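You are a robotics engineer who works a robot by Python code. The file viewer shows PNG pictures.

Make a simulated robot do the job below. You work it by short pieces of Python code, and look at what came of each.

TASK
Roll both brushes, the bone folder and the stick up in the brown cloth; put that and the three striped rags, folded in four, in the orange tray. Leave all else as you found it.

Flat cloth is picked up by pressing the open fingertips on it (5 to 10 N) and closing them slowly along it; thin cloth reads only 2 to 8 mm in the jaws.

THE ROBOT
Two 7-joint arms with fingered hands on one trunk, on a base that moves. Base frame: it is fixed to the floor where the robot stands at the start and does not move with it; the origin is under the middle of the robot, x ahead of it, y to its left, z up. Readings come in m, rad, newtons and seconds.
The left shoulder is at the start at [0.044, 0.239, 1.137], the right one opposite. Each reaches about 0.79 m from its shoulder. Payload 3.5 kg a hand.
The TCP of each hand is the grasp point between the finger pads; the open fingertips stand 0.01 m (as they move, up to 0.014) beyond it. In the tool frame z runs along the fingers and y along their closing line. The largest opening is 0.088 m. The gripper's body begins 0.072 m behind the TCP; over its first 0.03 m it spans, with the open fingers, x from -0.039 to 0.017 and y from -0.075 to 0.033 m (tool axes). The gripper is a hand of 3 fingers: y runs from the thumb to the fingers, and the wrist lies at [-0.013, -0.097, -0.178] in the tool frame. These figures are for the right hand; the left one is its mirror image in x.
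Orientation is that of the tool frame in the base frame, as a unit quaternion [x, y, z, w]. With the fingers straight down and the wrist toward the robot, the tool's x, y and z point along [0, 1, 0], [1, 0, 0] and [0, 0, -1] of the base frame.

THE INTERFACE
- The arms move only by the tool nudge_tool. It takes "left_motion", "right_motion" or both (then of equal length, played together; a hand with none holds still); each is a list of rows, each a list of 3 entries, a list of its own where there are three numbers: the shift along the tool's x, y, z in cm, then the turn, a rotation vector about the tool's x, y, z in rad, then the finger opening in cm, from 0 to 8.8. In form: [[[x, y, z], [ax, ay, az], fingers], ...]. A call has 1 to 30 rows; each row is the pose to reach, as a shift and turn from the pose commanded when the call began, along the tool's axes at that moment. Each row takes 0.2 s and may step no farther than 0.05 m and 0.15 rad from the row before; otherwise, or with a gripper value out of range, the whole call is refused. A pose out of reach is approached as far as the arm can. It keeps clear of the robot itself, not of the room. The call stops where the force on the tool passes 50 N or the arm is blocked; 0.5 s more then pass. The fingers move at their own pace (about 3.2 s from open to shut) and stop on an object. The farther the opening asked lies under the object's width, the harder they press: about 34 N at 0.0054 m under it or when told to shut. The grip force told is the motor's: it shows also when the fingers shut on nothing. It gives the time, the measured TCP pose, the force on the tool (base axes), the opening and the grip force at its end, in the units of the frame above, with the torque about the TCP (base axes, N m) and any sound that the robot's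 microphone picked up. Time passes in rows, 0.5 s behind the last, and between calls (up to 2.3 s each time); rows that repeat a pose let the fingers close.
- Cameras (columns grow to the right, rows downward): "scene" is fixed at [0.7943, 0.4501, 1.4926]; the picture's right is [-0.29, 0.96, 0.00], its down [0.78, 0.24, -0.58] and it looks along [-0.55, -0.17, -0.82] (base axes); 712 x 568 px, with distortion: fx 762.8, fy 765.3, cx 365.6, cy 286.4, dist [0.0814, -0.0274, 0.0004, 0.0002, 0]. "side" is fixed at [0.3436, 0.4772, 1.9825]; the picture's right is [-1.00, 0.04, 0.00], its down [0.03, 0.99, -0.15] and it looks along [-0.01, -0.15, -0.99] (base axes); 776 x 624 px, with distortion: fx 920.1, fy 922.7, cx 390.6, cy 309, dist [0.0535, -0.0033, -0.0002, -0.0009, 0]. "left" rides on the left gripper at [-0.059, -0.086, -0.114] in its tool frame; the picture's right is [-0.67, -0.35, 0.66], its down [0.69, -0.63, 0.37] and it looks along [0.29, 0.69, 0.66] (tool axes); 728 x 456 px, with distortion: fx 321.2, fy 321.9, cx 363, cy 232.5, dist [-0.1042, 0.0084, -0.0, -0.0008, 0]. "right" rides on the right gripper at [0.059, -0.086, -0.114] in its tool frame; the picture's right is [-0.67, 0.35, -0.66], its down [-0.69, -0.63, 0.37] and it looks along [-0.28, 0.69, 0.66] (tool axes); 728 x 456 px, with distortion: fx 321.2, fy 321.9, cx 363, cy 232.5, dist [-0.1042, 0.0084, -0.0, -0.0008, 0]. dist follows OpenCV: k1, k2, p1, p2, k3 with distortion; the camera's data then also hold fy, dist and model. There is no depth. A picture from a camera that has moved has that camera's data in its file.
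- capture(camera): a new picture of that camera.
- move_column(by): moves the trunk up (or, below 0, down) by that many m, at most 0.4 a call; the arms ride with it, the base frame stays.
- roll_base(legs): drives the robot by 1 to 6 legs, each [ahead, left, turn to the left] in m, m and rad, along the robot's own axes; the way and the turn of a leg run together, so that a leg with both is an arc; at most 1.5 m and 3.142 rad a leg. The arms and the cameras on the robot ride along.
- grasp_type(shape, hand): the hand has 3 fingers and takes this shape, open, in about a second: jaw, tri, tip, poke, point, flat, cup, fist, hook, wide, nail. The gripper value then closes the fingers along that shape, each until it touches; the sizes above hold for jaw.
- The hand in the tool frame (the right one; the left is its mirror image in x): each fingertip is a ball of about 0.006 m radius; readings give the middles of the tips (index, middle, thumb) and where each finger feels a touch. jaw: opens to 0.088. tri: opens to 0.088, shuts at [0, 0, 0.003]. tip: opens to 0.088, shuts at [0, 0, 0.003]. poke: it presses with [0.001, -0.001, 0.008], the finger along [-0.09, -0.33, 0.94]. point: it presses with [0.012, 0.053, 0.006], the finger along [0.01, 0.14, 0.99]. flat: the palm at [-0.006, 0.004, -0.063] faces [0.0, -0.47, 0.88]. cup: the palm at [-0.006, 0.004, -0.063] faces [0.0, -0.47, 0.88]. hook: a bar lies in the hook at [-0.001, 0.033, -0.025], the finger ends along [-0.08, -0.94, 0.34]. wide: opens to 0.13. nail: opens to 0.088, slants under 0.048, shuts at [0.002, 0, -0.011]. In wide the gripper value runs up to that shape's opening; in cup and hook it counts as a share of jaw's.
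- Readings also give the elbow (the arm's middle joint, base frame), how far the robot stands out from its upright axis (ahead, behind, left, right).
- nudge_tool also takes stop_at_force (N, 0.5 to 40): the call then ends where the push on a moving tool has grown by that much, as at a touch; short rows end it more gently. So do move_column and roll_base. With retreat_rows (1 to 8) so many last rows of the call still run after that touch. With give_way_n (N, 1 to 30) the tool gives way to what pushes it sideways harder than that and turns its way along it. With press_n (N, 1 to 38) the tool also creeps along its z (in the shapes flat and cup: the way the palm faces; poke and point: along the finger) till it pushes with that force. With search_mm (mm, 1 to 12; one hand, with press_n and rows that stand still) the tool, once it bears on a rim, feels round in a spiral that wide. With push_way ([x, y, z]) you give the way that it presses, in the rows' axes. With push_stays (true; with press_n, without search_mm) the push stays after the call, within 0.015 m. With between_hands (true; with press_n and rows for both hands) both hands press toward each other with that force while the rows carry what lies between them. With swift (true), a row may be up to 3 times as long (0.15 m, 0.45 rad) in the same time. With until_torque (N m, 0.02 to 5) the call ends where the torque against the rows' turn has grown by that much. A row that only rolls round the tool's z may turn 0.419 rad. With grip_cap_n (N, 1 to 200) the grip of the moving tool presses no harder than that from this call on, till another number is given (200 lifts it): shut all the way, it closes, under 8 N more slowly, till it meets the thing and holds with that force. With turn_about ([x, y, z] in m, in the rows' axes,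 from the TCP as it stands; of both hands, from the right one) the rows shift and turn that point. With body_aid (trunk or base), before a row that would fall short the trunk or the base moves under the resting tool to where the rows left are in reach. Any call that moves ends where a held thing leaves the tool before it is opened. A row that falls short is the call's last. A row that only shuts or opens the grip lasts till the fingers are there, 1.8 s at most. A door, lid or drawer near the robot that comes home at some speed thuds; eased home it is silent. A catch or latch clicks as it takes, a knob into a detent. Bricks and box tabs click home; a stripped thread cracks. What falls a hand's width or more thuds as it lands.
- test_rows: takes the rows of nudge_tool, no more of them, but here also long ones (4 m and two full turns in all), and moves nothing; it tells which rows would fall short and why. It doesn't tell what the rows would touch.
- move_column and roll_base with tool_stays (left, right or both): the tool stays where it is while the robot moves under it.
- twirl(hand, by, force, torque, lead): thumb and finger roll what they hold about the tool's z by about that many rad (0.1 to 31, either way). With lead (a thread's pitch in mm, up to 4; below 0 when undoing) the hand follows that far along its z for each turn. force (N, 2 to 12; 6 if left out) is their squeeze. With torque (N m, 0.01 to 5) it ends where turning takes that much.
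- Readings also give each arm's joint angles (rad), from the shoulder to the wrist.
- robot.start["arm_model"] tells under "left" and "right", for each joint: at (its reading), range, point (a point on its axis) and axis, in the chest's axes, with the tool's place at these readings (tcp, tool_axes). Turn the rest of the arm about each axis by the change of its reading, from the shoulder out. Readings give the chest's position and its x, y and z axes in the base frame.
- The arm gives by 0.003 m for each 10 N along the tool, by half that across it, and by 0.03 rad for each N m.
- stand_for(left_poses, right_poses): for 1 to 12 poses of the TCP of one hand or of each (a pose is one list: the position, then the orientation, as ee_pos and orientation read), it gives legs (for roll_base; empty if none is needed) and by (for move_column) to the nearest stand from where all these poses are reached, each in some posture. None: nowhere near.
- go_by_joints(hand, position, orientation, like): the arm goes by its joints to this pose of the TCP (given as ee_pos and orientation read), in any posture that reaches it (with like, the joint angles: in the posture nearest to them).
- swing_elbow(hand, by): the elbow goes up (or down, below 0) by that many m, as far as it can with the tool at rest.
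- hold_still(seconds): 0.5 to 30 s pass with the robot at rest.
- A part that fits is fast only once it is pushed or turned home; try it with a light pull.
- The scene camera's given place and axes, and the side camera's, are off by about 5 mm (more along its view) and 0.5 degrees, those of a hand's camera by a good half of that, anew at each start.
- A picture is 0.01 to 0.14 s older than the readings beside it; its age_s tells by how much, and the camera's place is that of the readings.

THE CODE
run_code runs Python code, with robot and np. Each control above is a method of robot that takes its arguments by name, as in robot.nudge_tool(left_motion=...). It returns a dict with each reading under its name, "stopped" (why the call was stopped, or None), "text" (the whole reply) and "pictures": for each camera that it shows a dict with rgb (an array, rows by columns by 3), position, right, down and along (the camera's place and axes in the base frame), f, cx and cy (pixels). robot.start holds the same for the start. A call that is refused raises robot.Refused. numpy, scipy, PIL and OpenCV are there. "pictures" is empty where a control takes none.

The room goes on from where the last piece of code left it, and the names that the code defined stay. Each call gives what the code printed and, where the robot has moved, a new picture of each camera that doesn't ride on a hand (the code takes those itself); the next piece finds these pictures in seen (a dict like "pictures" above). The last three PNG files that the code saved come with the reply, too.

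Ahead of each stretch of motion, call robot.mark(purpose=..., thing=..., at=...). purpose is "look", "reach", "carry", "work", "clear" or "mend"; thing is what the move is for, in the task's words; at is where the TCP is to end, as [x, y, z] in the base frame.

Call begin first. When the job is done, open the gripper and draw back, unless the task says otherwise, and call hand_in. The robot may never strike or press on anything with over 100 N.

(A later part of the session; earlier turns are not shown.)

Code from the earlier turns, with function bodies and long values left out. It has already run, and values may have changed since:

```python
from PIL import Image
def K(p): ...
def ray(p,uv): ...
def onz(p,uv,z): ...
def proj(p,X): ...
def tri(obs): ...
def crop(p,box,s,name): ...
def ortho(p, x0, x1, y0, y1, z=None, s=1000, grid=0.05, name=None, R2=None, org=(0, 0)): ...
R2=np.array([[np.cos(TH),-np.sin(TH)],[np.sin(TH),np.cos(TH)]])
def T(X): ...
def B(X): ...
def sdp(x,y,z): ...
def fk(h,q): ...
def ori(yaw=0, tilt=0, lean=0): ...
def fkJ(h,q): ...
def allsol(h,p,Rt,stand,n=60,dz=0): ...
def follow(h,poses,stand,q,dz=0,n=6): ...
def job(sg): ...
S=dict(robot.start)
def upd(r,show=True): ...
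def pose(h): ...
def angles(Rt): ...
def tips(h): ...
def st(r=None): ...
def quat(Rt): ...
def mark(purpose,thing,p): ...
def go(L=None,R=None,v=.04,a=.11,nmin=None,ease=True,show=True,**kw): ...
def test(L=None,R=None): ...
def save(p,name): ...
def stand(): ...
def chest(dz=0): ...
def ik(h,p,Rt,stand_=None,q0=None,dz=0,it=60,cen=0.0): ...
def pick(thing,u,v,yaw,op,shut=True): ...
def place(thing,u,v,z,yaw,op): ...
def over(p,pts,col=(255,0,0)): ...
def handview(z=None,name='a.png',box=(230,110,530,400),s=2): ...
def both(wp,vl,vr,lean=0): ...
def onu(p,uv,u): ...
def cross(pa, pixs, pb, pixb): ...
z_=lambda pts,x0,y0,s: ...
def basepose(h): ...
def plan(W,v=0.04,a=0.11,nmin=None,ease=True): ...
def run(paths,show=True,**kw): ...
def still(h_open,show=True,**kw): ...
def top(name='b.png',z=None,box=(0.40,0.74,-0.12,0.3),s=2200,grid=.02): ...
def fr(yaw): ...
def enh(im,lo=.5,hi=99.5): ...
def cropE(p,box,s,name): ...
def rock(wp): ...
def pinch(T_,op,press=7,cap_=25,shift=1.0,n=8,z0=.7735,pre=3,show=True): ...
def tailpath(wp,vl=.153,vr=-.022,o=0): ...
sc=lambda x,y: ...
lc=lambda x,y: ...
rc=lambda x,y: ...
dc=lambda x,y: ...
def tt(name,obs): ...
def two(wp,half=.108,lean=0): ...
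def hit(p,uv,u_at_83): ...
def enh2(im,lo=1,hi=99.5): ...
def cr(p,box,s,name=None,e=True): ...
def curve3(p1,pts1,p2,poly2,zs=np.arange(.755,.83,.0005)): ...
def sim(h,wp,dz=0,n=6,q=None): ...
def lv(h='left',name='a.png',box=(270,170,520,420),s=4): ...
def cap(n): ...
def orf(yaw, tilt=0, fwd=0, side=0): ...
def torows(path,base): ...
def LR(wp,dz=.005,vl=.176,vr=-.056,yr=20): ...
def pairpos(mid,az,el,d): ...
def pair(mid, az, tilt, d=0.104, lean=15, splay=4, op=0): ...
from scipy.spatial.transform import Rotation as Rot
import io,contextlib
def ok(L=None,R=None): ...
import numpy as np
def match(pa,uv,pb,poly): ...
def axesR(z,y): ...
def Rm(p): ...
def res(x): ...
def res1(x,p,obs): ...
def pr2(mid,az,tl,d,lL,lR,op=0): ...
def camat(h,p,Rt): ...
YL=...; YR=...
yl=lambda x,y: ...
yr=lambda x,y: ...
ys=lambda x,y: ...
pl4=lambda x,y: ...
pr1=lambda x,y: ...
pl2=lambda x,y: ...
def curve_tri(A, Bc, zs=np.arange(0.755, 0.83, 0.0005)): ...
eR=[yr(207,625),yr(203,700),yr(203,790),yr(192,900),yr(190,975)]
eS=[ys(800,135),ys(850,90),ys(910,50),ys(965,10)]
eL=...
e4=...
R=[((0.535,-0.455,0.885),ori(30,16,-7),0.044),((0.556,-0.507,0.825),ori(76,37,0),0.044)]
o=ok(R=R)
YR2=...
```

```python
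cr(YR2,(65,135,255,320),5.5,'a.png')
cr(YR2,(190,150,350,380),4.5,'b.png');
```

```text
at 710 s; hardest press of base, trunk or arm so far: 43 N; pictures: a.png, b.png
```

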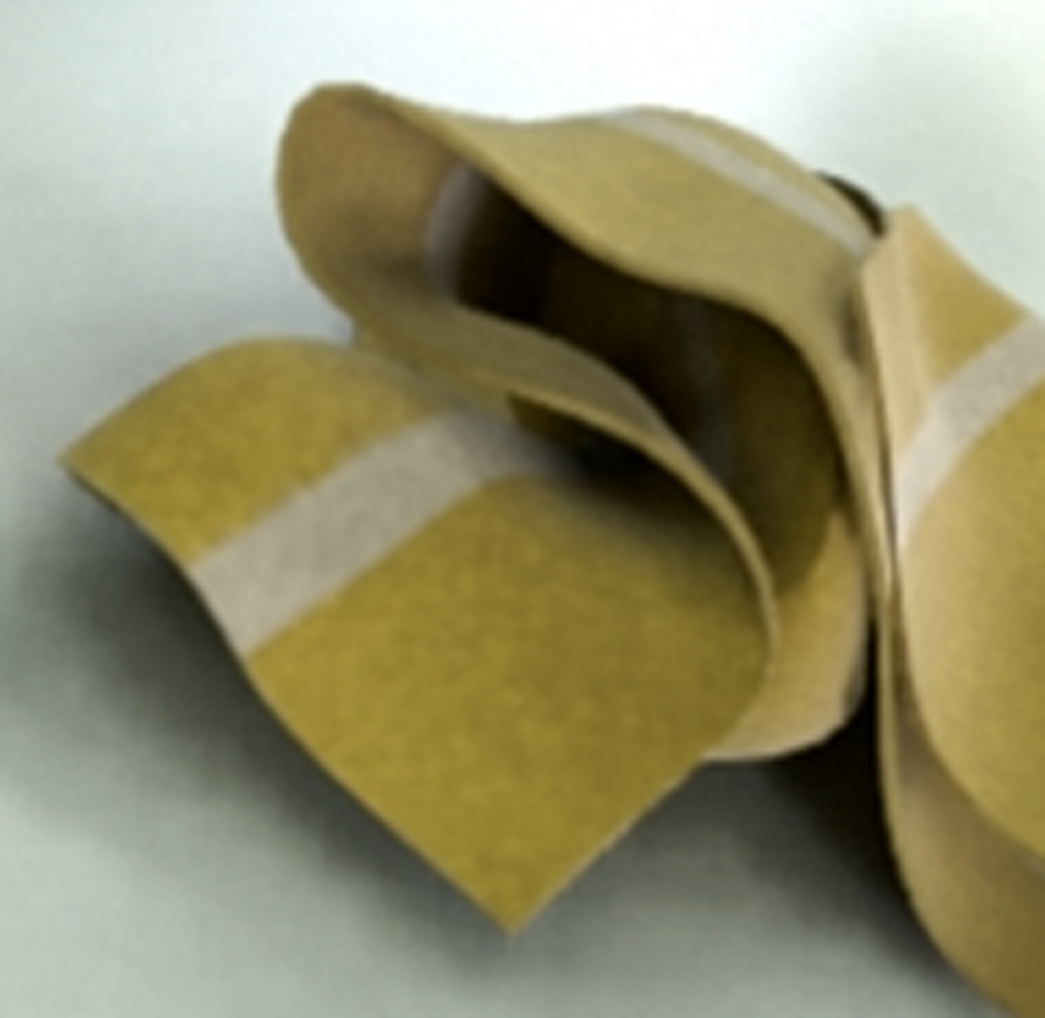

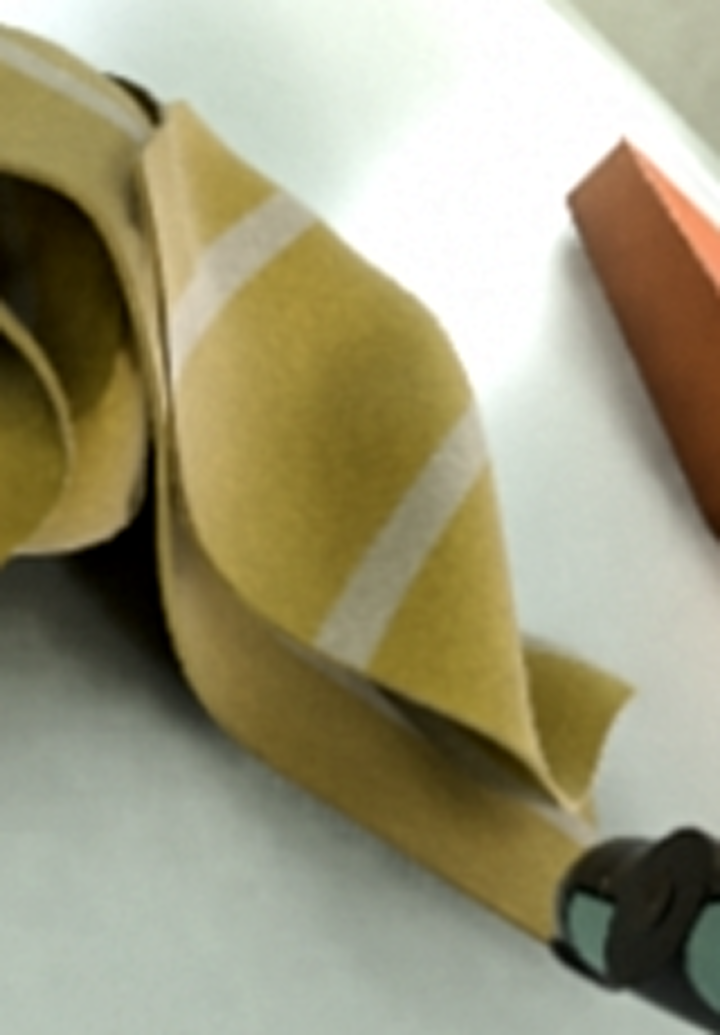

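```python
y2=lambda x,y:(YR2,(65+x/5.5-.41,135+y/5.5-.41)); yrb=lambda x,y:(YR,(320+x/10-.45,360+y/10-.45))
print(T(YR2['position']))
tt('Cd',[y2(512,938),yrb(765,610)])
tt('Cd alt',[y2(512,938),yrb(820,765)])
tt('Cd alt2',[y2(700,760),yrb(670,660)])
tt('Ca',[y2(862,265),yrb(605,685)])
tt('Ca',[y2(862,265),yrb(605,685),yl(485,205)])
tt('s1',[y2(903,520),yrb(530,445),yl(435,320)])
tt('lobe2',[y2(335,88),yl(715,80)])
for z in (0.762,0.767,0.772,0.777,0.782,0.787): print(z,[T(onz(*y2(*p),z))[:2].round(4).tolist() for p in [(512,938),(245,655),(192,570),(60,462),(700,760)]])
print([T(onz(*yrb(765,610),z)).round(4).tolist() for z in (0.765,0.775,0.785,0.795)])
print([T(onz(*yrb(820,765),z)).round(4).tolist() for z in (0.765,0.775,0.785,0.795)])
cr(YR,(365,405,415,456),18,'a.png');
```

```text
[ 0.4625 -0.6217  0.8665]
Cd [ 0.4992 -0.4956  0.7656] [array([12.2,  4.2]), array([-1.6,  6.6])]
Cd alt [ 0.4928 -0.5012  0.7689] [array([0.4, 0.2]), array([-0.1,  0.2])]
Cd alt2 [ 0.4977 -0.48    0.7773] [array([-2.8, -1.1]), array([ 0.5, -1.7])]
Ca [ 0.4852 -0.451   0.8128] [array([1.2, 0.7]), array([-0.3,  1.1])]
Ca [ 0.4849 -0.4499  0.8113] [array([-0.7,  1.7]), array([-2.9,  1.3]), array([-1.7, -1. ])]
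s1 [ 0.5036 -0.4535  0.7961] [array([ 0.4, -0.5]), array([0.2, 1.2]), array([-0.3,  0.7])]
lobe2 [ 0.4419 -0.4519  0.7948] [array([0.1, 0.1]), array([ 0., -0.])]
0.762 [[0.4947, -0.4927], [0.4658, -0.4792], [0.4585, -0.4733], [0.4454, -0.4709], [0.5055, -0.4552]]
0.767 [[0.4932, -0.4989], [0.4657, -0.486], [0.4587, -0.4804], [0.4463, -0.4782], [0.5034, -0.4632]]
0.772 [[0.4916, -0.505], [0.4655, -0.4928], [0.4589, -0.4875], [0.4471, -0.4854], [0.5014, -0.4711]]
0.777 [[0.4901, -0.5112], [0.4654, -0.4996], [0.4591, -0.4946], [0.4479, -0.4926], [0.4993, -0.4791]]
0.782 [[0.4886, -0.5174], [0.4652, -0.5064], [0.4593, -0.5017], [0.4487, -0.4998], [0.4972, -0.4871]]
0.787 [[0.487, -0.5236], [0.465, -0.5133], [0.4595, -0.5088], [0.4495, -0.507], [0.4952, -0.495]]
[[0.5049, -0.4971, 0.765], [0.5025, -0.4902, 0.775], [0.5, -0.4832, 0.785], [0.4976, -0.4762, 0.795]]
[[0.4937, -0.504, 0.765], [0.4917, -0.4968, 0.775], [0.4897, -0.4895, 0.785], [0.4877, -0.4823, 0.795]]
at 710 s; hardest press of base, trunk or arm so far: 43 N; pictures: a.png
```

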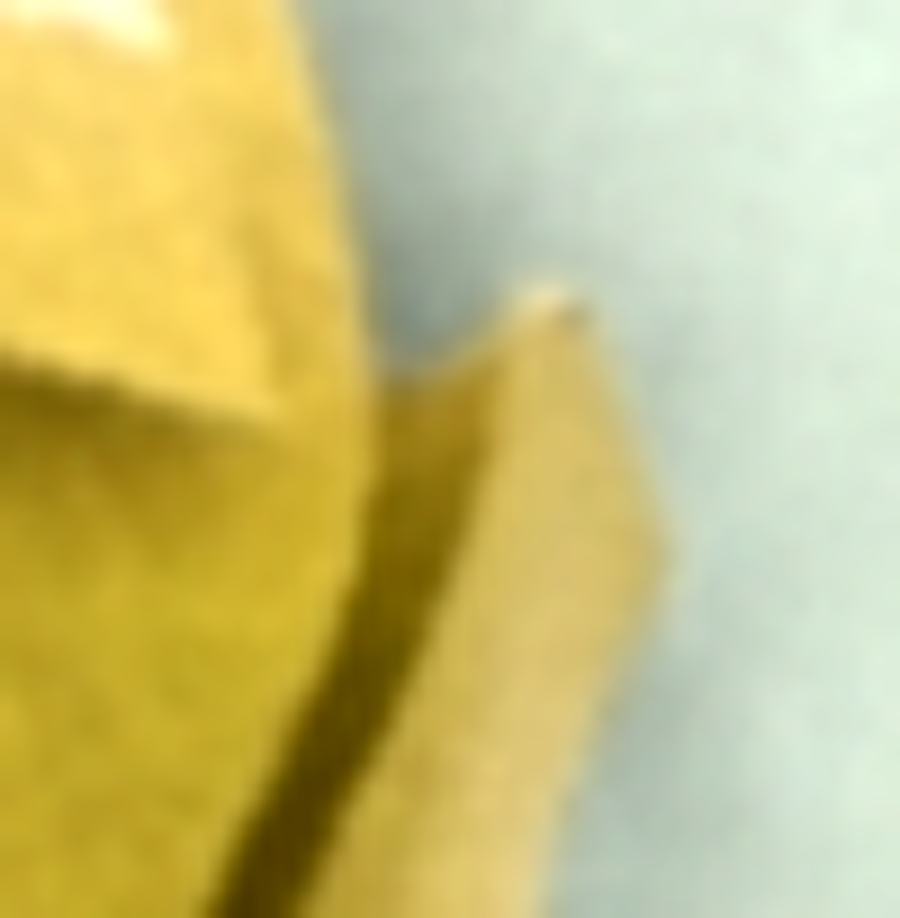

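```python
yrc=lambda x,y:(YR,(365+x/18-.47,405+y/18-.47))
E2=[y2(512,938),y2(420,850),y2(330,765),y2(260,680),y2(192,570),y2(130,515),y2(60,462)]
curve_tri([yrc(670,550),yrc(640,625),yrc(605,700),yrc(565,800),yrc(535,910)],E2)
print('long')
curve_tri([yrc(650,490),yrc(620,410),yrc(590,320),yrc(545,285),yrc(480,335),yrc(420,372)],[y2(512,938),y2(600,845),y2(700,760),y2(765,690),y2(778,620),y2(740,530),y2(660,450),y2(560,400)])
print(tips('right'))
```

```text
[ 0.4937 -0.5013  0.769 ] 2.72
[ 0.4903 -0.5002  0.7685] 0.7
[ 0.4868 -0.4985  0.7685] 0.23
[ 0.4822 -0.4966  0.7685] 0.19
[ 0.4774 -0.4951  0.769 ] 0.59
long
[ 0.4945 -0.4945  0.7765] 0.2
[ 0.4965 -0.4893  0.781 ] 0.18
[ 0.4983 -0.4824  0.788 ] 0.1
[ 0.4994 -0.4806  0.787 ] 1.51
[ 0.4985 -0.4825  0.7795] 0.2
[ 0.4977 -0.4834  0.7735] 0.15
[[ 0.5564 -0.4811  0.839 ]
 [ 0.5705 -0.4856  0.8395]
 [ 0.5503 -0.5275  0.8048]]
at 710 s; hardest press of base, trunk or arm so far: 43 N; pictures: none, as the robot has not moved
```

```python
R=[((0.564,-0.494,0.793),ori(83,42,0),0.044)]
sim('right',R); o=ok(R=R); print(o)
if o[0]:
    mark('reach','yellow striped rag',(0.57,-0.43,0.79))
    go(R=R,v=0.02,a=0.1)
    print(T(S['right_elbow']),tips('right'))
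    YR3=cap('right')
    Image.fromarray(enh2(YR3['rgb'])).save('c.png')
    cr(YR3,(60,60,400,400),3,'a.png')
```

```text
r [ 0.564 -0.494  0.793] [83. 42.  0.] [ 0.47  0.64  0.12  0.6   2.71 -2.34 -1.17] 0.0001 [ 0.34 -0.55  0.99]
(True, 'every row is in reach\nright fingertips at the last pose, as now bent (base frame): [[0.707, -0.192, 0.81], [0.72, -0.187, 0.81], [0.725, -0.231, 0.772]]')
t 711.3 stopped: None []
  l [ 0.5795 -0.1714  0.9159] [-81.6   7.9  -0.3] w 0.0409 g 0.1 F [ 0.1 -0.7  1.8] q [ 0.85  0.5  -0.83  1.79  1.51 -1.28  0.04]
  r [ 0.5638 -0.4938  0.7927] [83.2 41.9 -0.2] w 0.0423 g 0.1 F [-0.7  0.4  0. ] q [ 0.46  0.68  0.02  0.61  2.78 -2.29 -1.21]
[ 0.3344 -0.5498  0.994 ] [[ 0.5612 -0.47    0.8087]
 [ 0.5756 -0.4727  0.8091]
 [ 0.5613 -0.5139  0.7708]]
at 711 s; hardest press of base, trunk or arm so far: 43 N; pictures: scene, side, c.png, a.png
```

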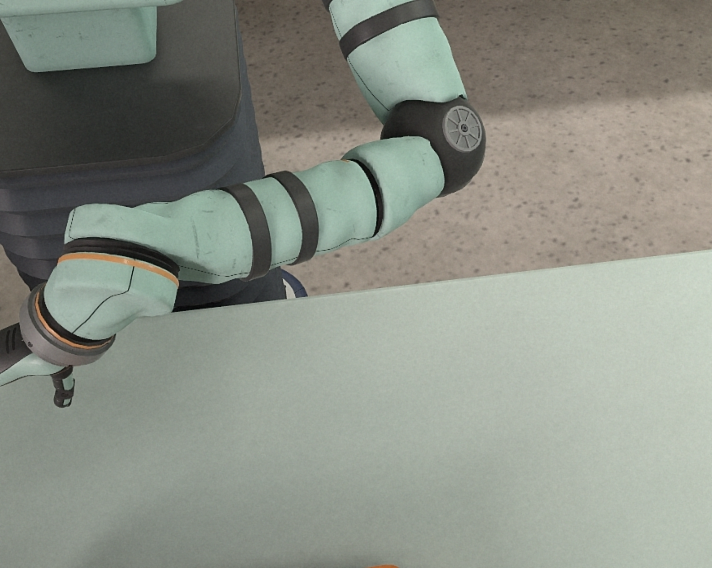

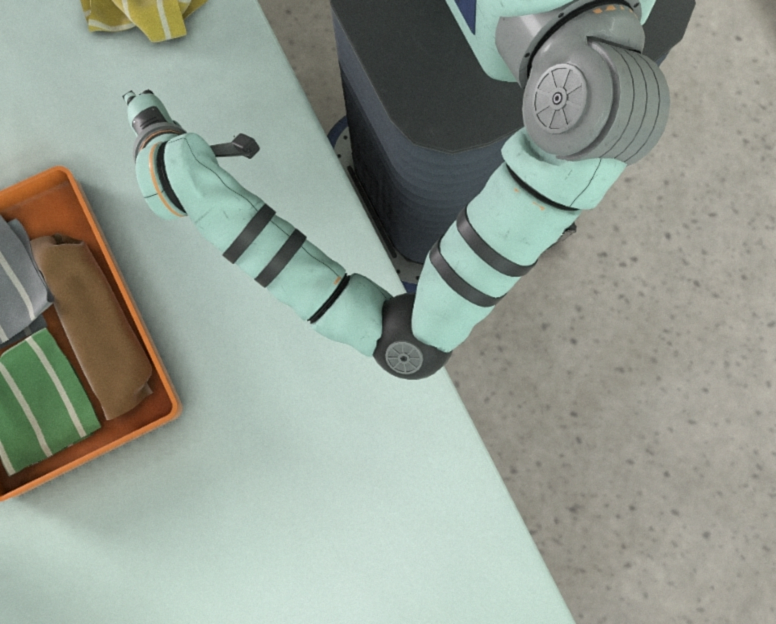

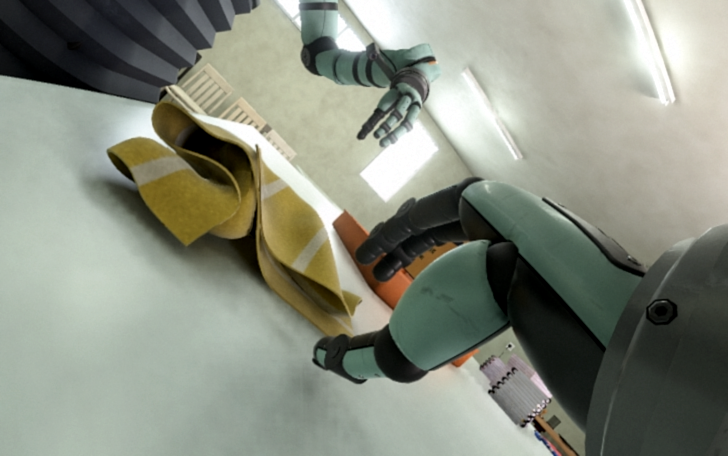

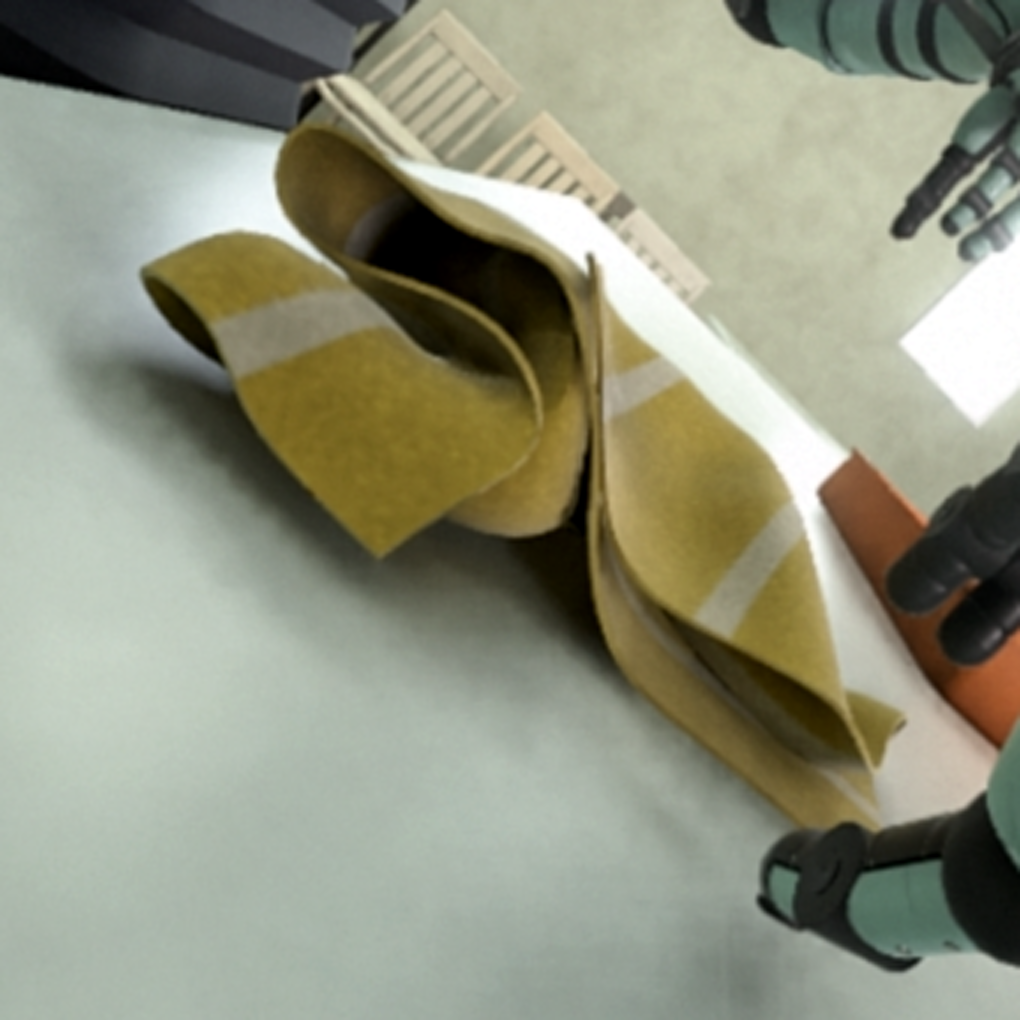

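```python
y3=lambda x,y:(YR3,(60+x/3-.33,60+y/3-.33)); y2b=lambda x,y:(YR2,(190+x/4.5-.39,150+y/4.5-.39))
print(T(YR3['position']))
tt('Cd',[y2(512,938),y3(380,560)])
tt('st a',[y2(245,655),y3(236,378)])
tt('st b',[y2(192,570),y3(216,320)])
tt('fold tip',[y2(60,462),y3(143,272)])
tt('Ca',[y2(862,265),y3(590,255)])
tt('s2 a',[y2b(315,643),y3(695,618)]);tt('s2 b',[y2b(368,670),y3(732,640)])
print('short edge');curve_tri([y3(380,560),y3(340,520),y3(300,478),y3(265,437),y3(245,405)],E2)
print('long edge');curve_tri([y3(410,537),y3(450,510),y3(490,490),y3(525,460),y3(541,415),y3(520,355),y3(470,307),y3(410,283),y3(350,262)],[y2(512,938),y2(600,845),y2(700,760),y2(765,690),y2(778,620),y2(740,530),y2(660,450),y2(560,400),y2(440,385),y2(350,320)])
print('arch');curve_tri([y3(640,580),y3(670,607),y3(760,660),y3(800,682),y3(835,705),y3(855,740),y3(872,767)],[y2b(185,480),y2b(215,570),y2b(270,620),y2b(315,643),y2b(368,670),y2b(450,715),y2b(505,750),y2b(545,790),y2b(572,812)])
print('strip');curve_tri([y3(592,590),y3(610,650),y3(640,692),y3(720,757),y3(795,822)],[y2b(160,480),y2b(165,620),y2b(190,690),y2b(230,738),y2b(400,845),y2b(550,940)])
```

```text
[ 0.4859 -0.6232  0.8232]
Cd [ 0.4926 -0.5011  0.7688] [array([0., 0.]), array([-0.,  0.])]
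st a [ 0.4654 -0.4929  0.772 ] [array([-0.4,  0. ]), array([0.4, 0.1])]
st b [ 0.4591 -0.4931  0.7759] [array([0.1, 0. ]), array([-0.1, -0. ])]
fold tip [ 0.4469 -0.4842  0.7712] [array([-0.,  0.]), array([0., 0.])]
Ca [ 0.4852 -0.4439  0.8103] [array([-0.4, -0.1]), array([0.4, 0.1])]
s2 a [ 0.5406 -0.4611  0.7784] [array([-0.1,  0. ]), array([0.1, 0. ])]
s2 b [ 0.548  -0.4626  0.7801] [array([-0.2, -0. ]), array([0.2, 0.1])]
short edge
[ 0.4926 -0.5015  0.769 ] 0.39
[ 0.4859 -0.4973  0.768 ] 0.19
[ 0.4789 -0.4938  0.7675] 0.28
[ 0.4722 -0.4908  0.7675] 0.18
[ 0.4678 -0.4905  0.769 ] 0.15
long edge
[ 0.4936 -0.4972  0.772 ] 0.05
[ 0.4953 -0.4911  0.776 ] 0.32
[ 0.4978 -0.4842  0.7795] 0.35
[ 0.4985 -0.482   0.7855] 0.2
[ 0.4963 -0.4733  0.79  ] 0.22
[ 0.4873 -0.5252  0.8045] 0.22
[ 0.4783 -0.4692  0.794 ] 0.72
[ 0.47   -0.4689  0.7905] 0.71
[ 0.4623 -0.4697  0.787 ] 0.52
arch
[ 0.53   -0.4553  0.7755] 0.03
[ 0.5368 -0.4579  0.776 ] 0.09
[ 0.5547 -0.4624  0.7805] 0.09
[ 0.562  -0.4654  0.783 ] 0.41
[ 0.5683 -0.4696  0.785 ] 0.21
[ 0.5785 -0.4661  0.7815] 0.03
[ 0.588  -0.4623  0.7785] 0.2
strip
[ 0.5229 -0.4649  0.7715] 0.05
[ 0.532  -0.4669  0.766 ] 0.22
[ 0.5412 -0.4672  0.7635] 0.28
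[ 0.5611 -0.467   0.763 ] 0.36
[ 0.5826 -0.4663  0.7615] 0.07
at 711 s; hardest press of base, trunk or arm so far: 43 N; pictures: none, as the robot has not moved
```

```python
Rg=ori(83,42,0)
R=[((0.569,-0.46,0.7945),Rg,0.044),((0.571,-0.436,0.7945),Rg,0.044)]
R2_=[((0.570,-0.444,0.799),Rg,0.022),((0.569,-0.452,0.803),Rg,0.0),((0.569,-0.452,0.803),Rg,0.0)]
print(ok(R=R+R2_)[0])
mark('reach','yellow striped rag',(0.569,-0.452,0.803))
go(R=R,v=0.015,a=0.1)
p=cap('right'); a=cr(p,(200,150,450,430),3)
go(R=R2_,v=0.015,nmin=4,ease=False,grip_cap_n=28)
p=cap('right'); b=cr(p,(200,150,450,430),3)
Image.fromarray(np.hstack([a,b])).save('a.png')
print(tips('right'))
```

```text
True
t 712.9 stopped: None []
  l [ 0.5798 -0.1713  0.9158] [-81.6   7.8  -0.2] w 0.0409 g 0.0 F [ 0.1 -0.7  1.9] q [ 0.85  0.5  -0.83  1.78  1.51 -1.28  0.04]
  r [ 0.5714 -0.4358  0.7945] [82.7 41.7 -0.2] w 0.0423 g 0.0 F [-0.  -0.8 -0.4] q [ 0.35  0.57  0.09  0.92  2.59 -2.09 -1.15]
t 715.7 stopped: None []
  l [ 0.5797 -0.1713  0.9158] [-81.6   7.8  -0.2] w 0.0409 g 0.0 F [ 0.  -0.7  1.9] q [ 0.85  0.5  -0.83  1.78  1.51 -1.28  0.04]
  r [ 0.5686 -0.4524  0.8022] [82.9 42.3  0.2] w 0.0 g 27.9 F [-0.9  1.8  0.7] q [ 0.35  0.6   0.09  0.9   2.65 -2.14 -1.14]
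[[ 0.5644 -0.4486  0.8015]
 [ 0.578  -0.4534  0.798 ]
 [ 0.5687 -0.4536  0.7969]]
at 717 s; hardest press of base, trunk or arm so far: 43 N; pictures: scene, side, a.png
```

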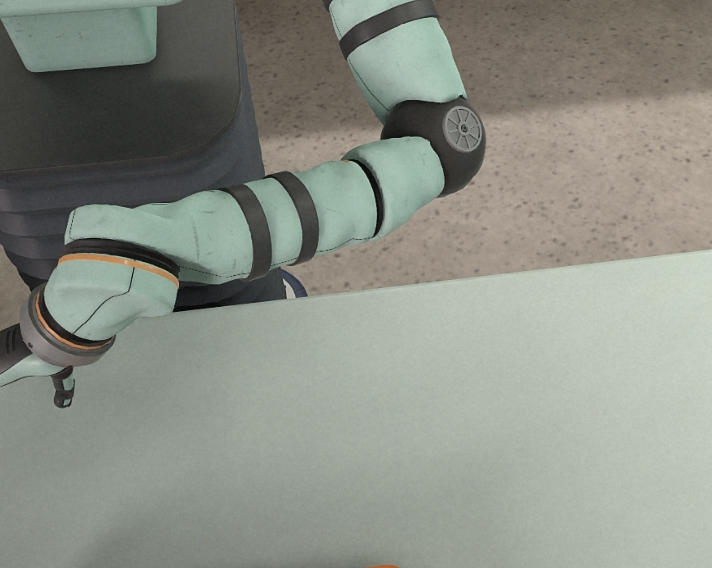

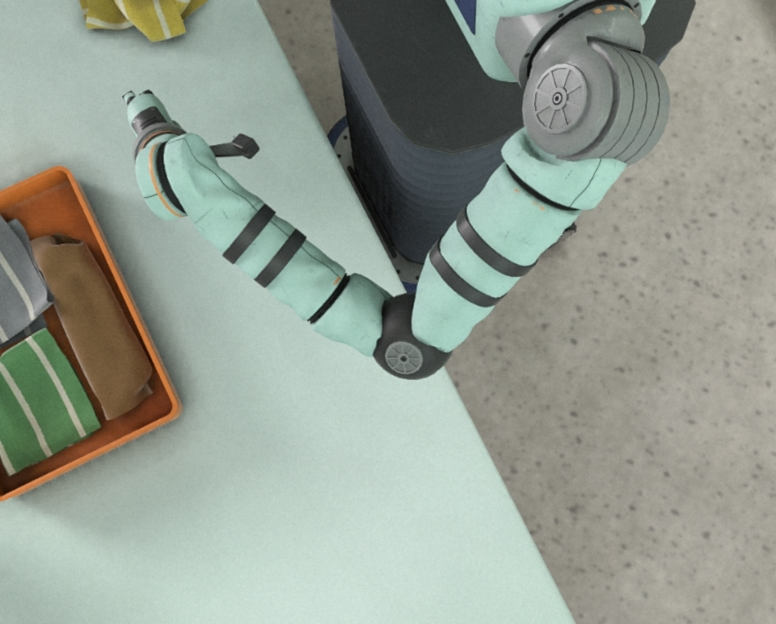

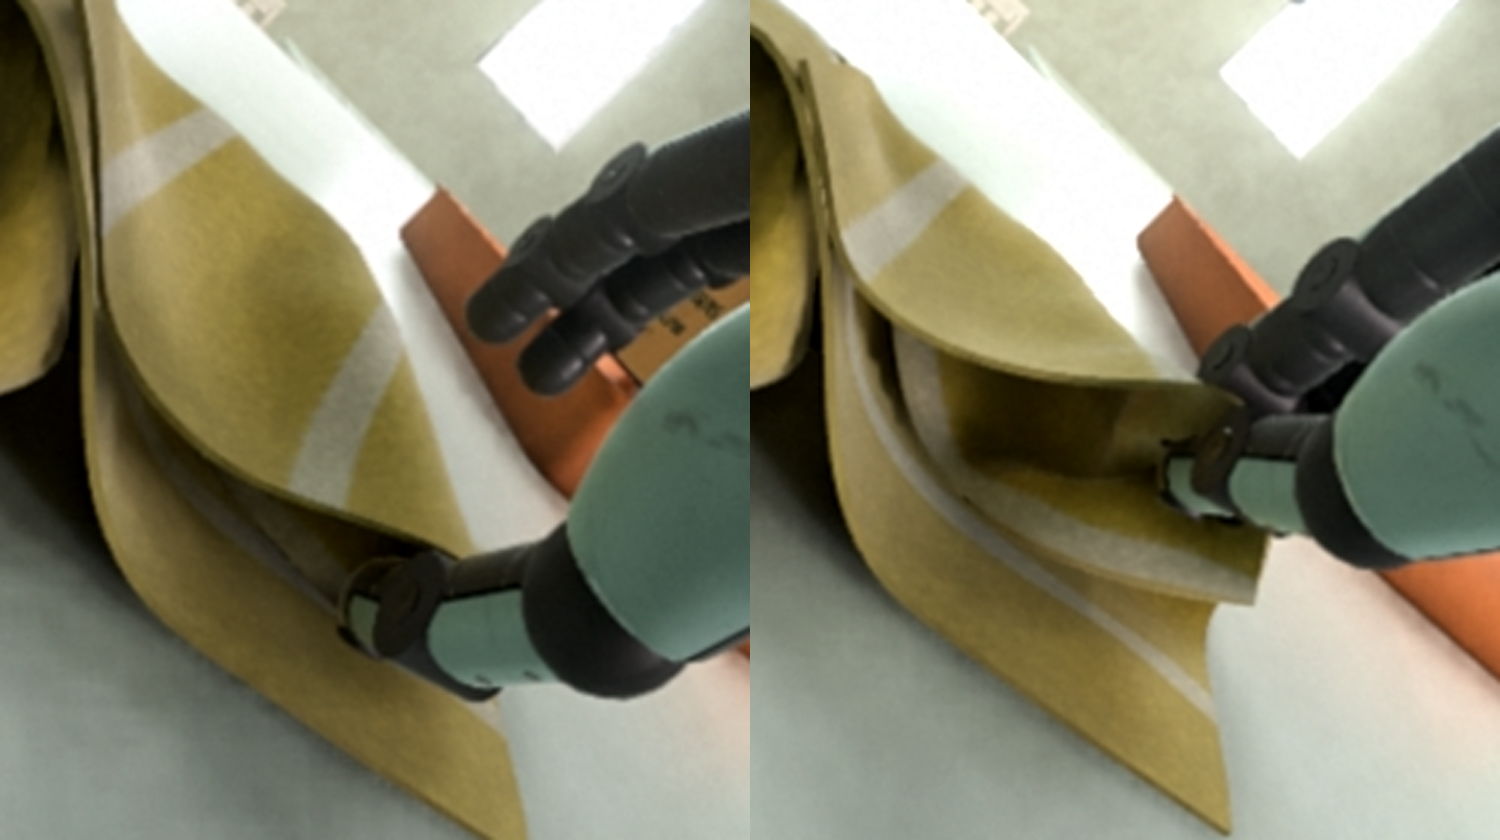

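```python
R=[((0.565,-0.445,0.90),ori(72,32,0),0),((0.575,-0.38,1.04),ori(42,24,-5),0),((0.61,-0.21,1.115),ori(5,18,-8),0)]
L=[((0.58,-0.13,0.96),ori(-62,10,12),0.034),((0.575,-0.06,1.02),ori(-35,12,32),0.034),((0.58,-0.02,1.06),ori(-10,15,50),0.034)]
sim('right',R);sim('left',L); o=ok(L,R); print(o)
if o[0]:
    mark('work','yellow striped rag',(0.61,-0.21,1.115))
    go(L=L,R=R,v=0.032,a=0.11)
    robot.hold_still(seconds=0.5)
    A1=cap('left'); A2=cap('right'); A3=cap('scene'); A4=cap('side')
    Image.fromarray(np.vstack([enh2(A1['rgb']),enh2(A2['rgb'])])).save('c.png')
```

```text
r [ 0.565 -0.445  0.9  ] [72. 32. -0.] [ 0.14  0.66  0.22  1.59  2.36 -1.77 -0.76] 0.0 [ 0.24 -0.56  0.96]
r [ 0.575 -0.38   1.04 ] [42. 24. -5.] [ 0.18  0.85  0.19  2.23  1.76 -1.37  0.21] 0.0 [ 0.25 -0.6   1.01]
r [ 0.61  -0.21   1.115] [ 5. 18. -8.] [ 1.07  0.7  -0.63  2.33  1.34 -2.22  2.  ] 0.0 [ 0.46 -0.51  1.1 ]
l [ 0.58 -0.13  0.96] [-62.  10.  12.] [ 0.81  0.65 -0.72  1.93  1.55 -1.26  0.41] 0.0 [0.42 0.24 1.03]
l [ 0.575 -0.06   1.02 ] [-35.  12.  32.] [ 0.62  0.88 -0.48  2.14  1.59 -1.12  0.8 ] 0.0 [0.36 0.31 1.05]
l [ 0.58 -0.02  1.06] [-10.  15.  50.] [ 0.35  0.9  -0.23  2.29  1.36 -0.93  1.14] 0.0 [0.3  0.33 1.02]
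(True, 'every row is in reach\nleft fingertips at the last pose, as now bent (base frame): [[0.561, 0.227, 1.068], [0.562, 0.237, 1.058], [0.509, 0.217, 1.05]]\nright fingertips at the last pose, as now bent (base frame): [[0.64, 0.072, 1.114], [0.644, 0.059, 1.11], [0.638, 0.065, 1.111]]')
t 724.5 stopped: None []
  l [ 0.5801 -0.0192  1.0592] [-10.1  15.3  50.3] w 0.0339 g 0.2 F [-0.3  0.8  3.1] q [ 0.34  0.85 -0.21  2.3   1.36 -0.98  1.13]
  r [ 0.6092 -0.2087  1.1149] [ 5.4 18.1 -7.8] w 0.0 g 27.6 F [-1.9 -1.1  0.4] q [ 1.06  0.71 -0.62  2.35  1.35 -2.22  2.  ]
at 728 s; hardest press of base, trunk or arm so far: 43 N; pictures: scene, side, c.png
```

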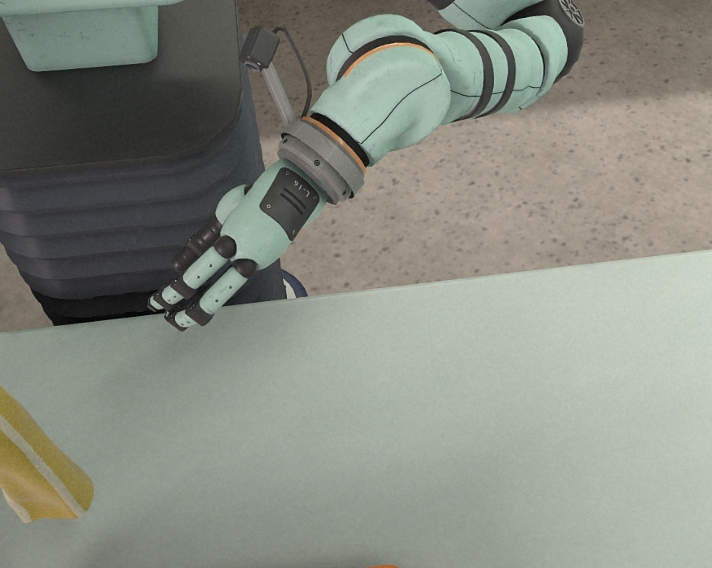

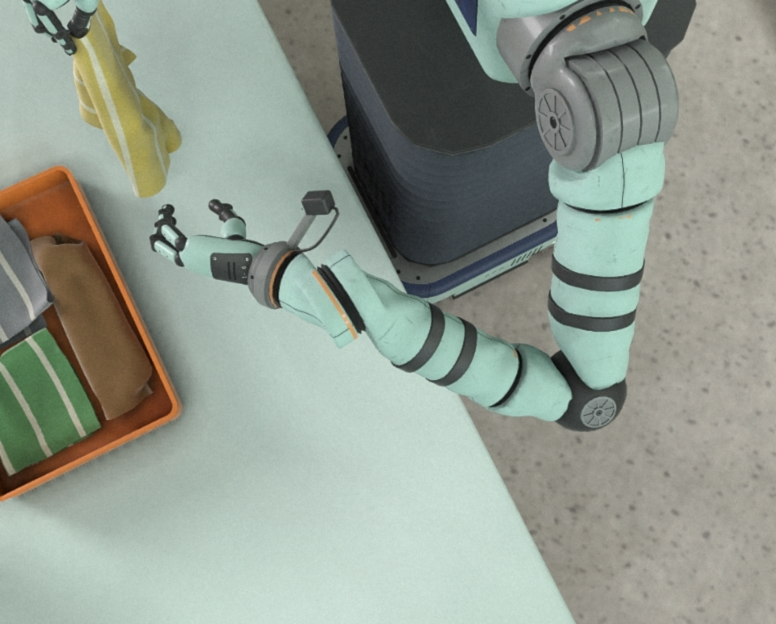

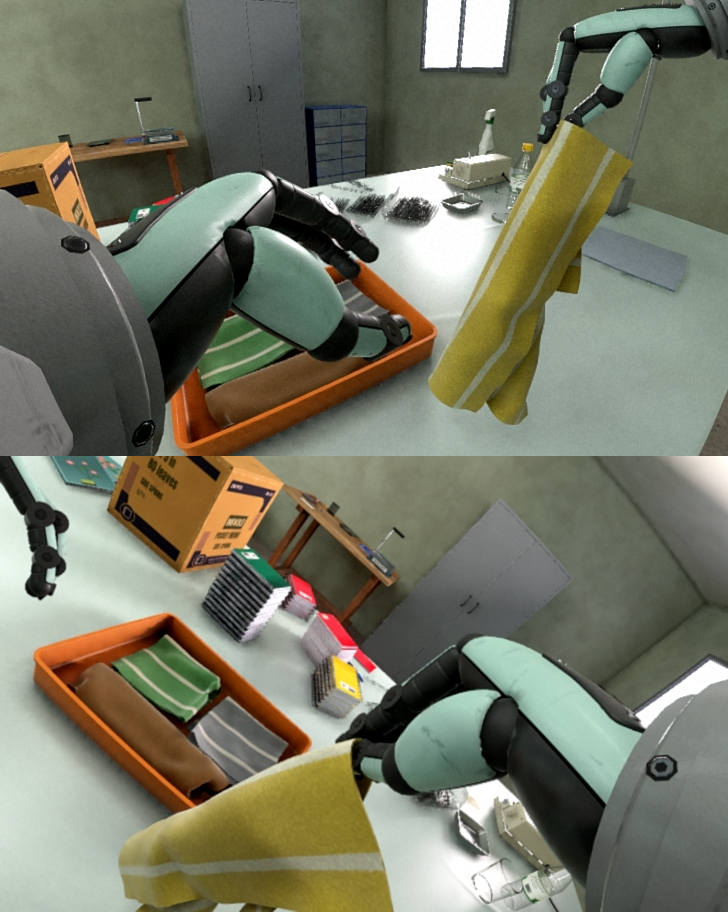

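```python
cr(A1,(410,90,660,440),3,'a.png')
cr(A2,(100,260,420,456),3.4,'b.png')
cr(A4,(20,0,220,210),5,'c.png')
print(T(A1['position']),T(A2['position']))
```

```text
[0.476  0.0513 1.1508] [ 0.4892 -0.1743  1.2053]
at 728 s; hardest press of base, trunk or arm so far: 43 N; pictures: a.png, b.png, c.png
```

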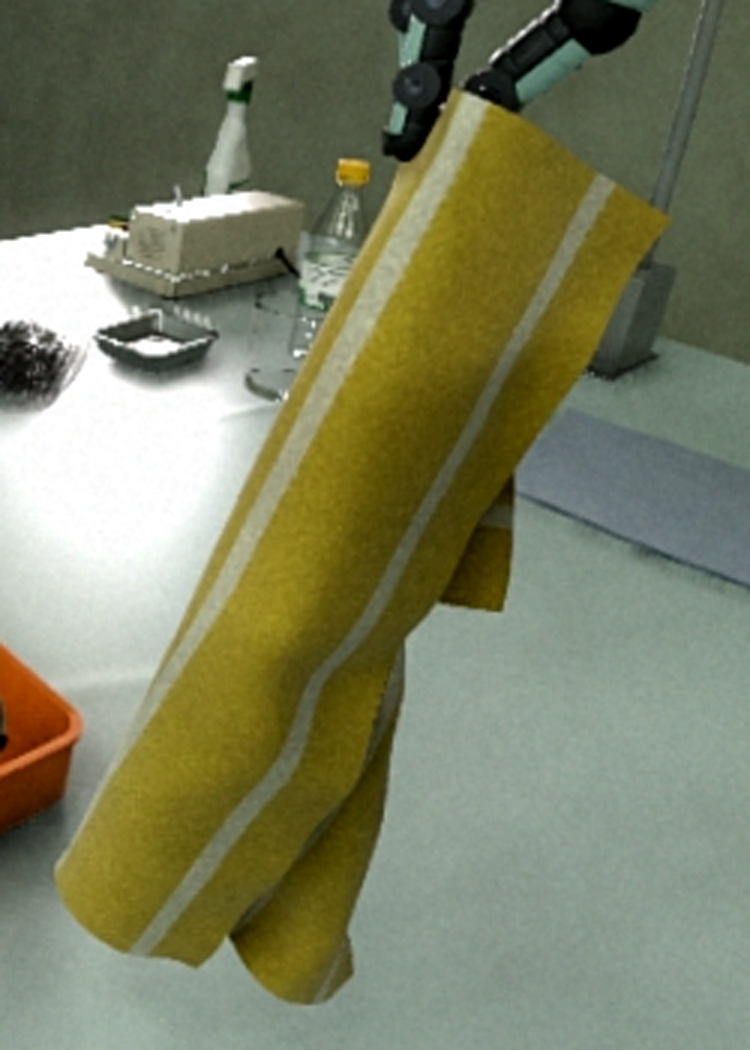

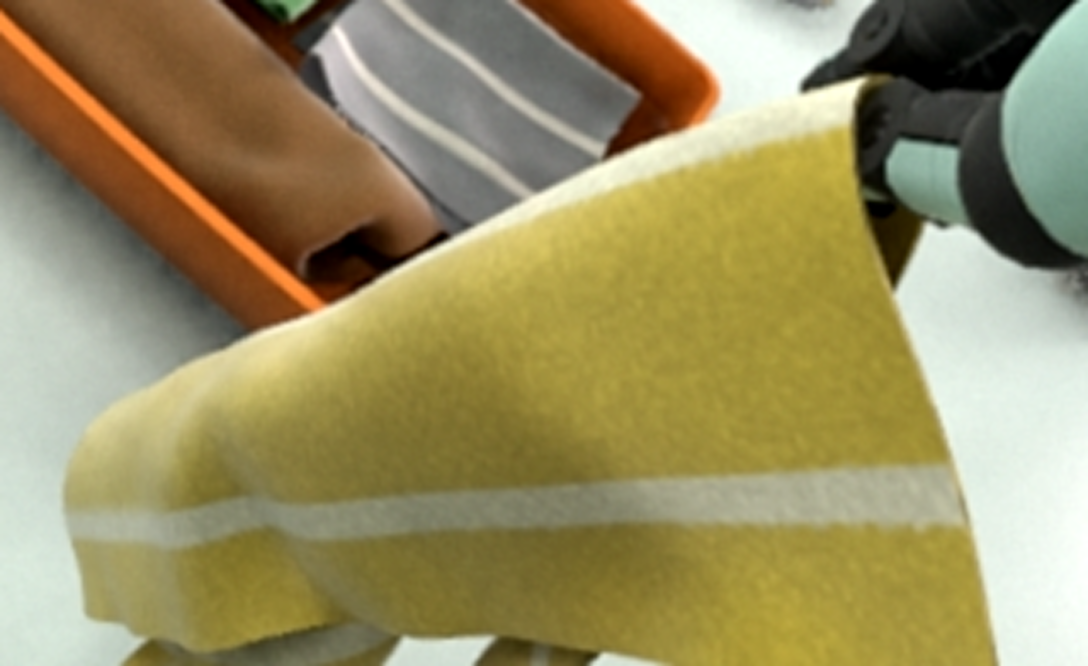

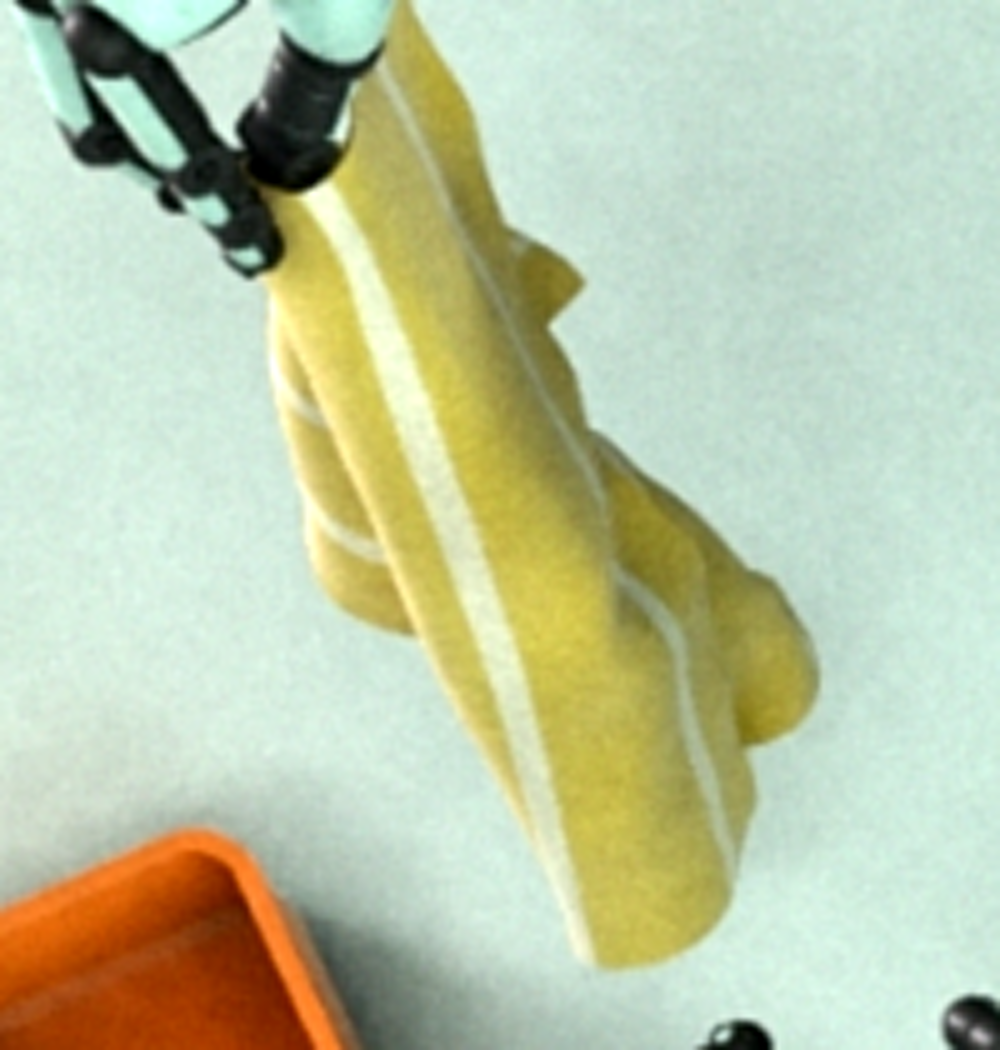

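```python
a1=lambda x,y:(A1,(410+x/3-.33,90+y/3-.33)); a2=lambda x,y:(A2,(100+x/3.4-.35,260+y/3.4-.35)); a4=lambda x,y:(A4,(20+x/5-.4,y/5-.4))
tt('s2',[a1(474,95),a2(857,105),a4(315,195)])
tt('s1',[a1(605,180),a2(958,495)])
tt('Cb',[a1(503,610),a4(585,285)])
tt('bottom s1',[a1(140,955),a2(68,528)])
tt('bottom corner',[a1(198,968),a2(87,615)])
X1,_=tri([(p,np.array(uv)) for p,uv in [a1(605,180),a2(958,495)]])
o,d=ray(*a1(670,220)); ts=np.linspace(0.2,0.4,400); P=o+ts[:,None]*d; dist=np.linalg.norm(P-X1,axis=1)
idx=np.where(np.diff(np.sign(dist-0.0245))!=0)[0]
for i in list(idx)+[dist.argmin()]: print(T(P[i]).round(4),dist[i].round(4),((proj(A2,P[i])-[100,260])*3.4).round(0))
print('long edge');curve_tri([a2(620,658),a2(520,640),a2(420,637)],[a1(670,220),a1(620,305),a1(585,375),a1(520,460),a1(470,540),a1(440,603),a1(405,640),a1(370,730)],zs=np.arange(0.85,1.12,0.0005))
```

```text
s2 [ 0.5978 -0.2009  1.1275] [array([2.5, 0.3]), array([-1.6, -1.1]), array([-1.5,  0.5])]
s1 [ 0.5788 -0.2427  1.1072] [array([0.4, 0.4]), array([ 0.4, -1. ])]
Cb [ 0.5674 -0.2391  0.9776] [array([1.6, 0.3]), array([-0.8,  0.9])]
bottom s1 [ 0.6105 -0.1507  0.8309] [array([0.1, 0.1]), array([ 0.1, -0.2])]
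bottom corner [ 0.5986 -0.1705  0.8221] [array([-0.2, -0.3]), array([-0.2,  0.3])]
[ 0.5575 -0.2311  1.103 ] 0.0246 [[819. 607.]]
[ 0.5662 -0.2615  1.0979] 0.0245 [[1000.  689.]]
[ 0.5619 -0.2463  1.1005] 0.0186 [[915. 651.]]
long edge
[ 0.576  -0.2388  1.033 ] 0.13
[ 0.5781 -0.2285  1.014 ] 0.05
[ 0.5792 -0.2188  0.99  ] 0.18
at 728 s; hardest press of base, trunk or arm so far: 43 N; pictures: none, as the robot has not moved
```

```python
Rz=lambda a: Rot.from_euler('z',a,degrees=True).as_matrix()
pR,RR=pose('right')
Ca=np.array([0.566,-0.2615,1.098]); s1=np.array([0.5788,-0.2427,1.1072]); le=np.array([0.576,-0.2388,1.033])
es=(s1-Ca)/np.linalg.norm(s1-Ca); el=(le-Ca)/np.linalg.norm(le-Ca)
nF1=np.cross(es,el); nF1/=np.linalg.norm(nF1); dg=(es+el)/np.linalg.norm(es+el)
print(es,el,nF1,dg)
def quiet(f,*a,**k):
    with contextlib.redirect_stdout(io.StringIO()): return f(*a,**k)
def simq(h,wp,n=8,q=None):
    p,Rt=pose(h); worst=0
    if q is not None: p,Rt,q=q
    for k in wp:
        for s in np.linspace(0,1,n+1)[1:]:
            Rs=Rt@Rot.from_rotvec(s*Rot.from_matrix(Rt.T@k[1]).as_rotvec()).as_matrix()
            q,e,elb=ik(h,p+s*(np.array(k[0])-p),Rs,None,q,cen=.03,it=25); worst=max(worst,e)
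        p,Rt=np.array(k[0],float),k[1]
    return worst,q,elb
for psi in (130,145,160):
  for tl in (0,12):
    for P in [(0.55,-0.15,1.11),(0.55,-0.08,1.11),(0.59,-0.15,1.11)]:
        P=np.array(P)
        wp=[((pR+P)/2,ori((psi+5)/2,(tl+18)/2,-8),0),(P,ori(psi,tl,-8),0)]
        w,q,elb=simq('right',wp)
        Z=Rz(psi-5.4); g=P+Z@(Ca+0.027*dg-pR); RL=axesR(Z@dg,Z@nF1)
        w2,q2,elb2=simq('left',[(g-0.06*RL[:,2],RL,0),(g,RL,0)])
        print(psi,tl,P,round(w,4),q.round(2),'|',round(w2,4),q2.round(2),angles(RL).round(0))
```

```text
[0.5217 0.7663 0.375 ] [ 0.1437  0.3263 -0.9343] [-0.8385  0.5415  0.0601] [ 0.4766  0.7825 -0.4006]
130 0 [ 0.55 -0.15  1.11] 0.0 [ 1.41  0.55 -0.79  1.52  2.76 -2.15 -0.14] | 0.0523 [ 1.55  0.02 -0.12  0.08  2.81 -2.81  0.67] [-88.   3.  66.]
130 0 [ 0.55 -0.08  1.11] 0.0 [ 1.48  0.34 -0.8   1.35  2.66 -2.13 -0.13] | 0.0599 [ 1.51  0.12 -0.15  0.08  2.8  -2.81  0.61] [-88.   3.  66.]
130 0 [ 0.59 -0.15  1.11] 0.0 [ 1.46  0.5  -0.81  1.3   2.8  -2.25 -0.21] | 0.0657 [ 1.56  0.06 -0.11  0.08  2.81 -2.81  0.66] [-88.   3.  66.]
130 12 [ 0.55 -0.15  1.11] 0.0033 [ 1.26  0.48 -0.61  1.48  2.81 -2.23 -0.11] | 0.0523 [ 1.55  0.02 -0.12  0.08  2.81 -2.81  0.67] [-88.   3.  66.]
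130 12 [ 0.55 -0.08  1.11] 0.0 [ 1.38  0.34 -0.71  1.31  2.71 -2.1  -0.21] | 0.0599 [ 1.51  0.12 -0.15  0.08  2.8  -2.81  0.61] [-88.   3.  66.]
130 12 [ 0.59 -0.15  1.11] 0.0137 [ 1.34  0.47 -0.66  1.26  2.81 -2.24 -0.25] | 0.0657 [ 1.56  0.06 -0.11  0.08  2.81 -2.81  0.66] [-88.   3.  66.]
145 0 [ 0.55 -0.15  1.11] 0.0331 [ 1.39  0.49 -0.75  1.46  2.81 -2.34 -0.22] | 0.0001 [ 1.06  0.24 -0.3   1.11  2.64 -2.19  0.79] [-73.   3.  66.]
145 0 [ 0.55 -0.08  1.11] 0.0059 [ 1.52  0.27 -0.81  1.24  2.81 -2.35 -0.22] | 0.0206 [ 0.98  0.34 -0.2   1.17  2.81 -2.4   0.94] [-73.   3.  66.]
145 0 [ 0.59 -0.15  1.11] 0.0397 [ 1.41  0.41 -0.68  1.24  2.81 -2.51 -0.23] | 0.0206 [ 1.53  0.09  0.47  0.08  2.07 -2.57  0.51] [-73.   3.  66.]
145 12 [ 0.55 -0.15  1.11] 0.0533 [ 1.37  0.58 -0.87  1.44  2.81 -2.02 -0.51] | 0.0001 [ 1.06  0.24 -0.3   1.11  2.64 -2.19  0.79] [-73.   3.  66.]
145 12 [ 0.55 -0.08  1.11] 0.0307 [ 1.36  0.18 -0.56  1.17  2.81 -2.5  -0.13] | 0.0206 [ 0.98  0.34 -0.2   1.17  2.81 -2.4   0.94] [-73.   3.  66.]
145 12 [ 0.59 -0.15  1.11] 0.0678 [ 1.36  0.42 -0.68  1.14  2.81 -2.34 -0.4 ] | 0.0206 [ 1.53  0.09  0.47  0.08  2.07 -2.57  0.51] [-73.   3.  66.]
160 0 [ 0.55 -0.15  1.11] 0.0693 [ 1.43  0.51 -0.82  1.43  2.81 -2.36 -0.44] | 0.0 [ 0.9   0.4  -0.36  1.43  2.43 -1.75  0.74] [-58.   3.  66.]
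160 0 [ 0.55 -0.08  1.11] 0.0461 [ 1.61  0.32 -1.    1.19  2.81 -2.21 -0.6 ] | 0.0 [ 0.84  0.53 -0.28  1.45  2.59 -1.89  0.76] [-58.   3.  66.]
160 0 [ 0.59 -0.15  1.11] 0.0731 [ 1.47  0.44 -0.82  1.21  2.81 -2.48 -0.51] | 0.0 [ 1.    0.32 -0.28  1.18  2.44 -1.89  0.71] [-58.   3.  66.]
160 12 [ 0.55 -0.15  1.11] 0.1049 [ 1.29  0.46 -0.69  1.35  2.81 -2.39 -0.43] | 0.0 [ 0.9   0.4  -0.36  1.43  2.43 -1.75  0.74] [-58.   3.  66.]
160 12 [ 0.55 -0.08  1.11] 0.0753 [ 1.48  0.26 -0.84  1.07  2.81 -2.28 -0.57] | 0.0 [ 0.84  0.53 -0.28  1.45  2.59 -1.89  0.76] [-58.   3.  66.]
160 12 [ 0.59 -0.15  1.11] 0.1098 [ 1.35  0.36 -0.64  1.08  2.81 -2.57 -0.47] | 0.0 [ 1.    0.32 -0.28  1.18  2.44 -1.89  0.71] [-58.   3.  66.]
at 728 s; hardest press of base, trunk or arm so far: 43 N; pictures: none, as the robot has not moved
```

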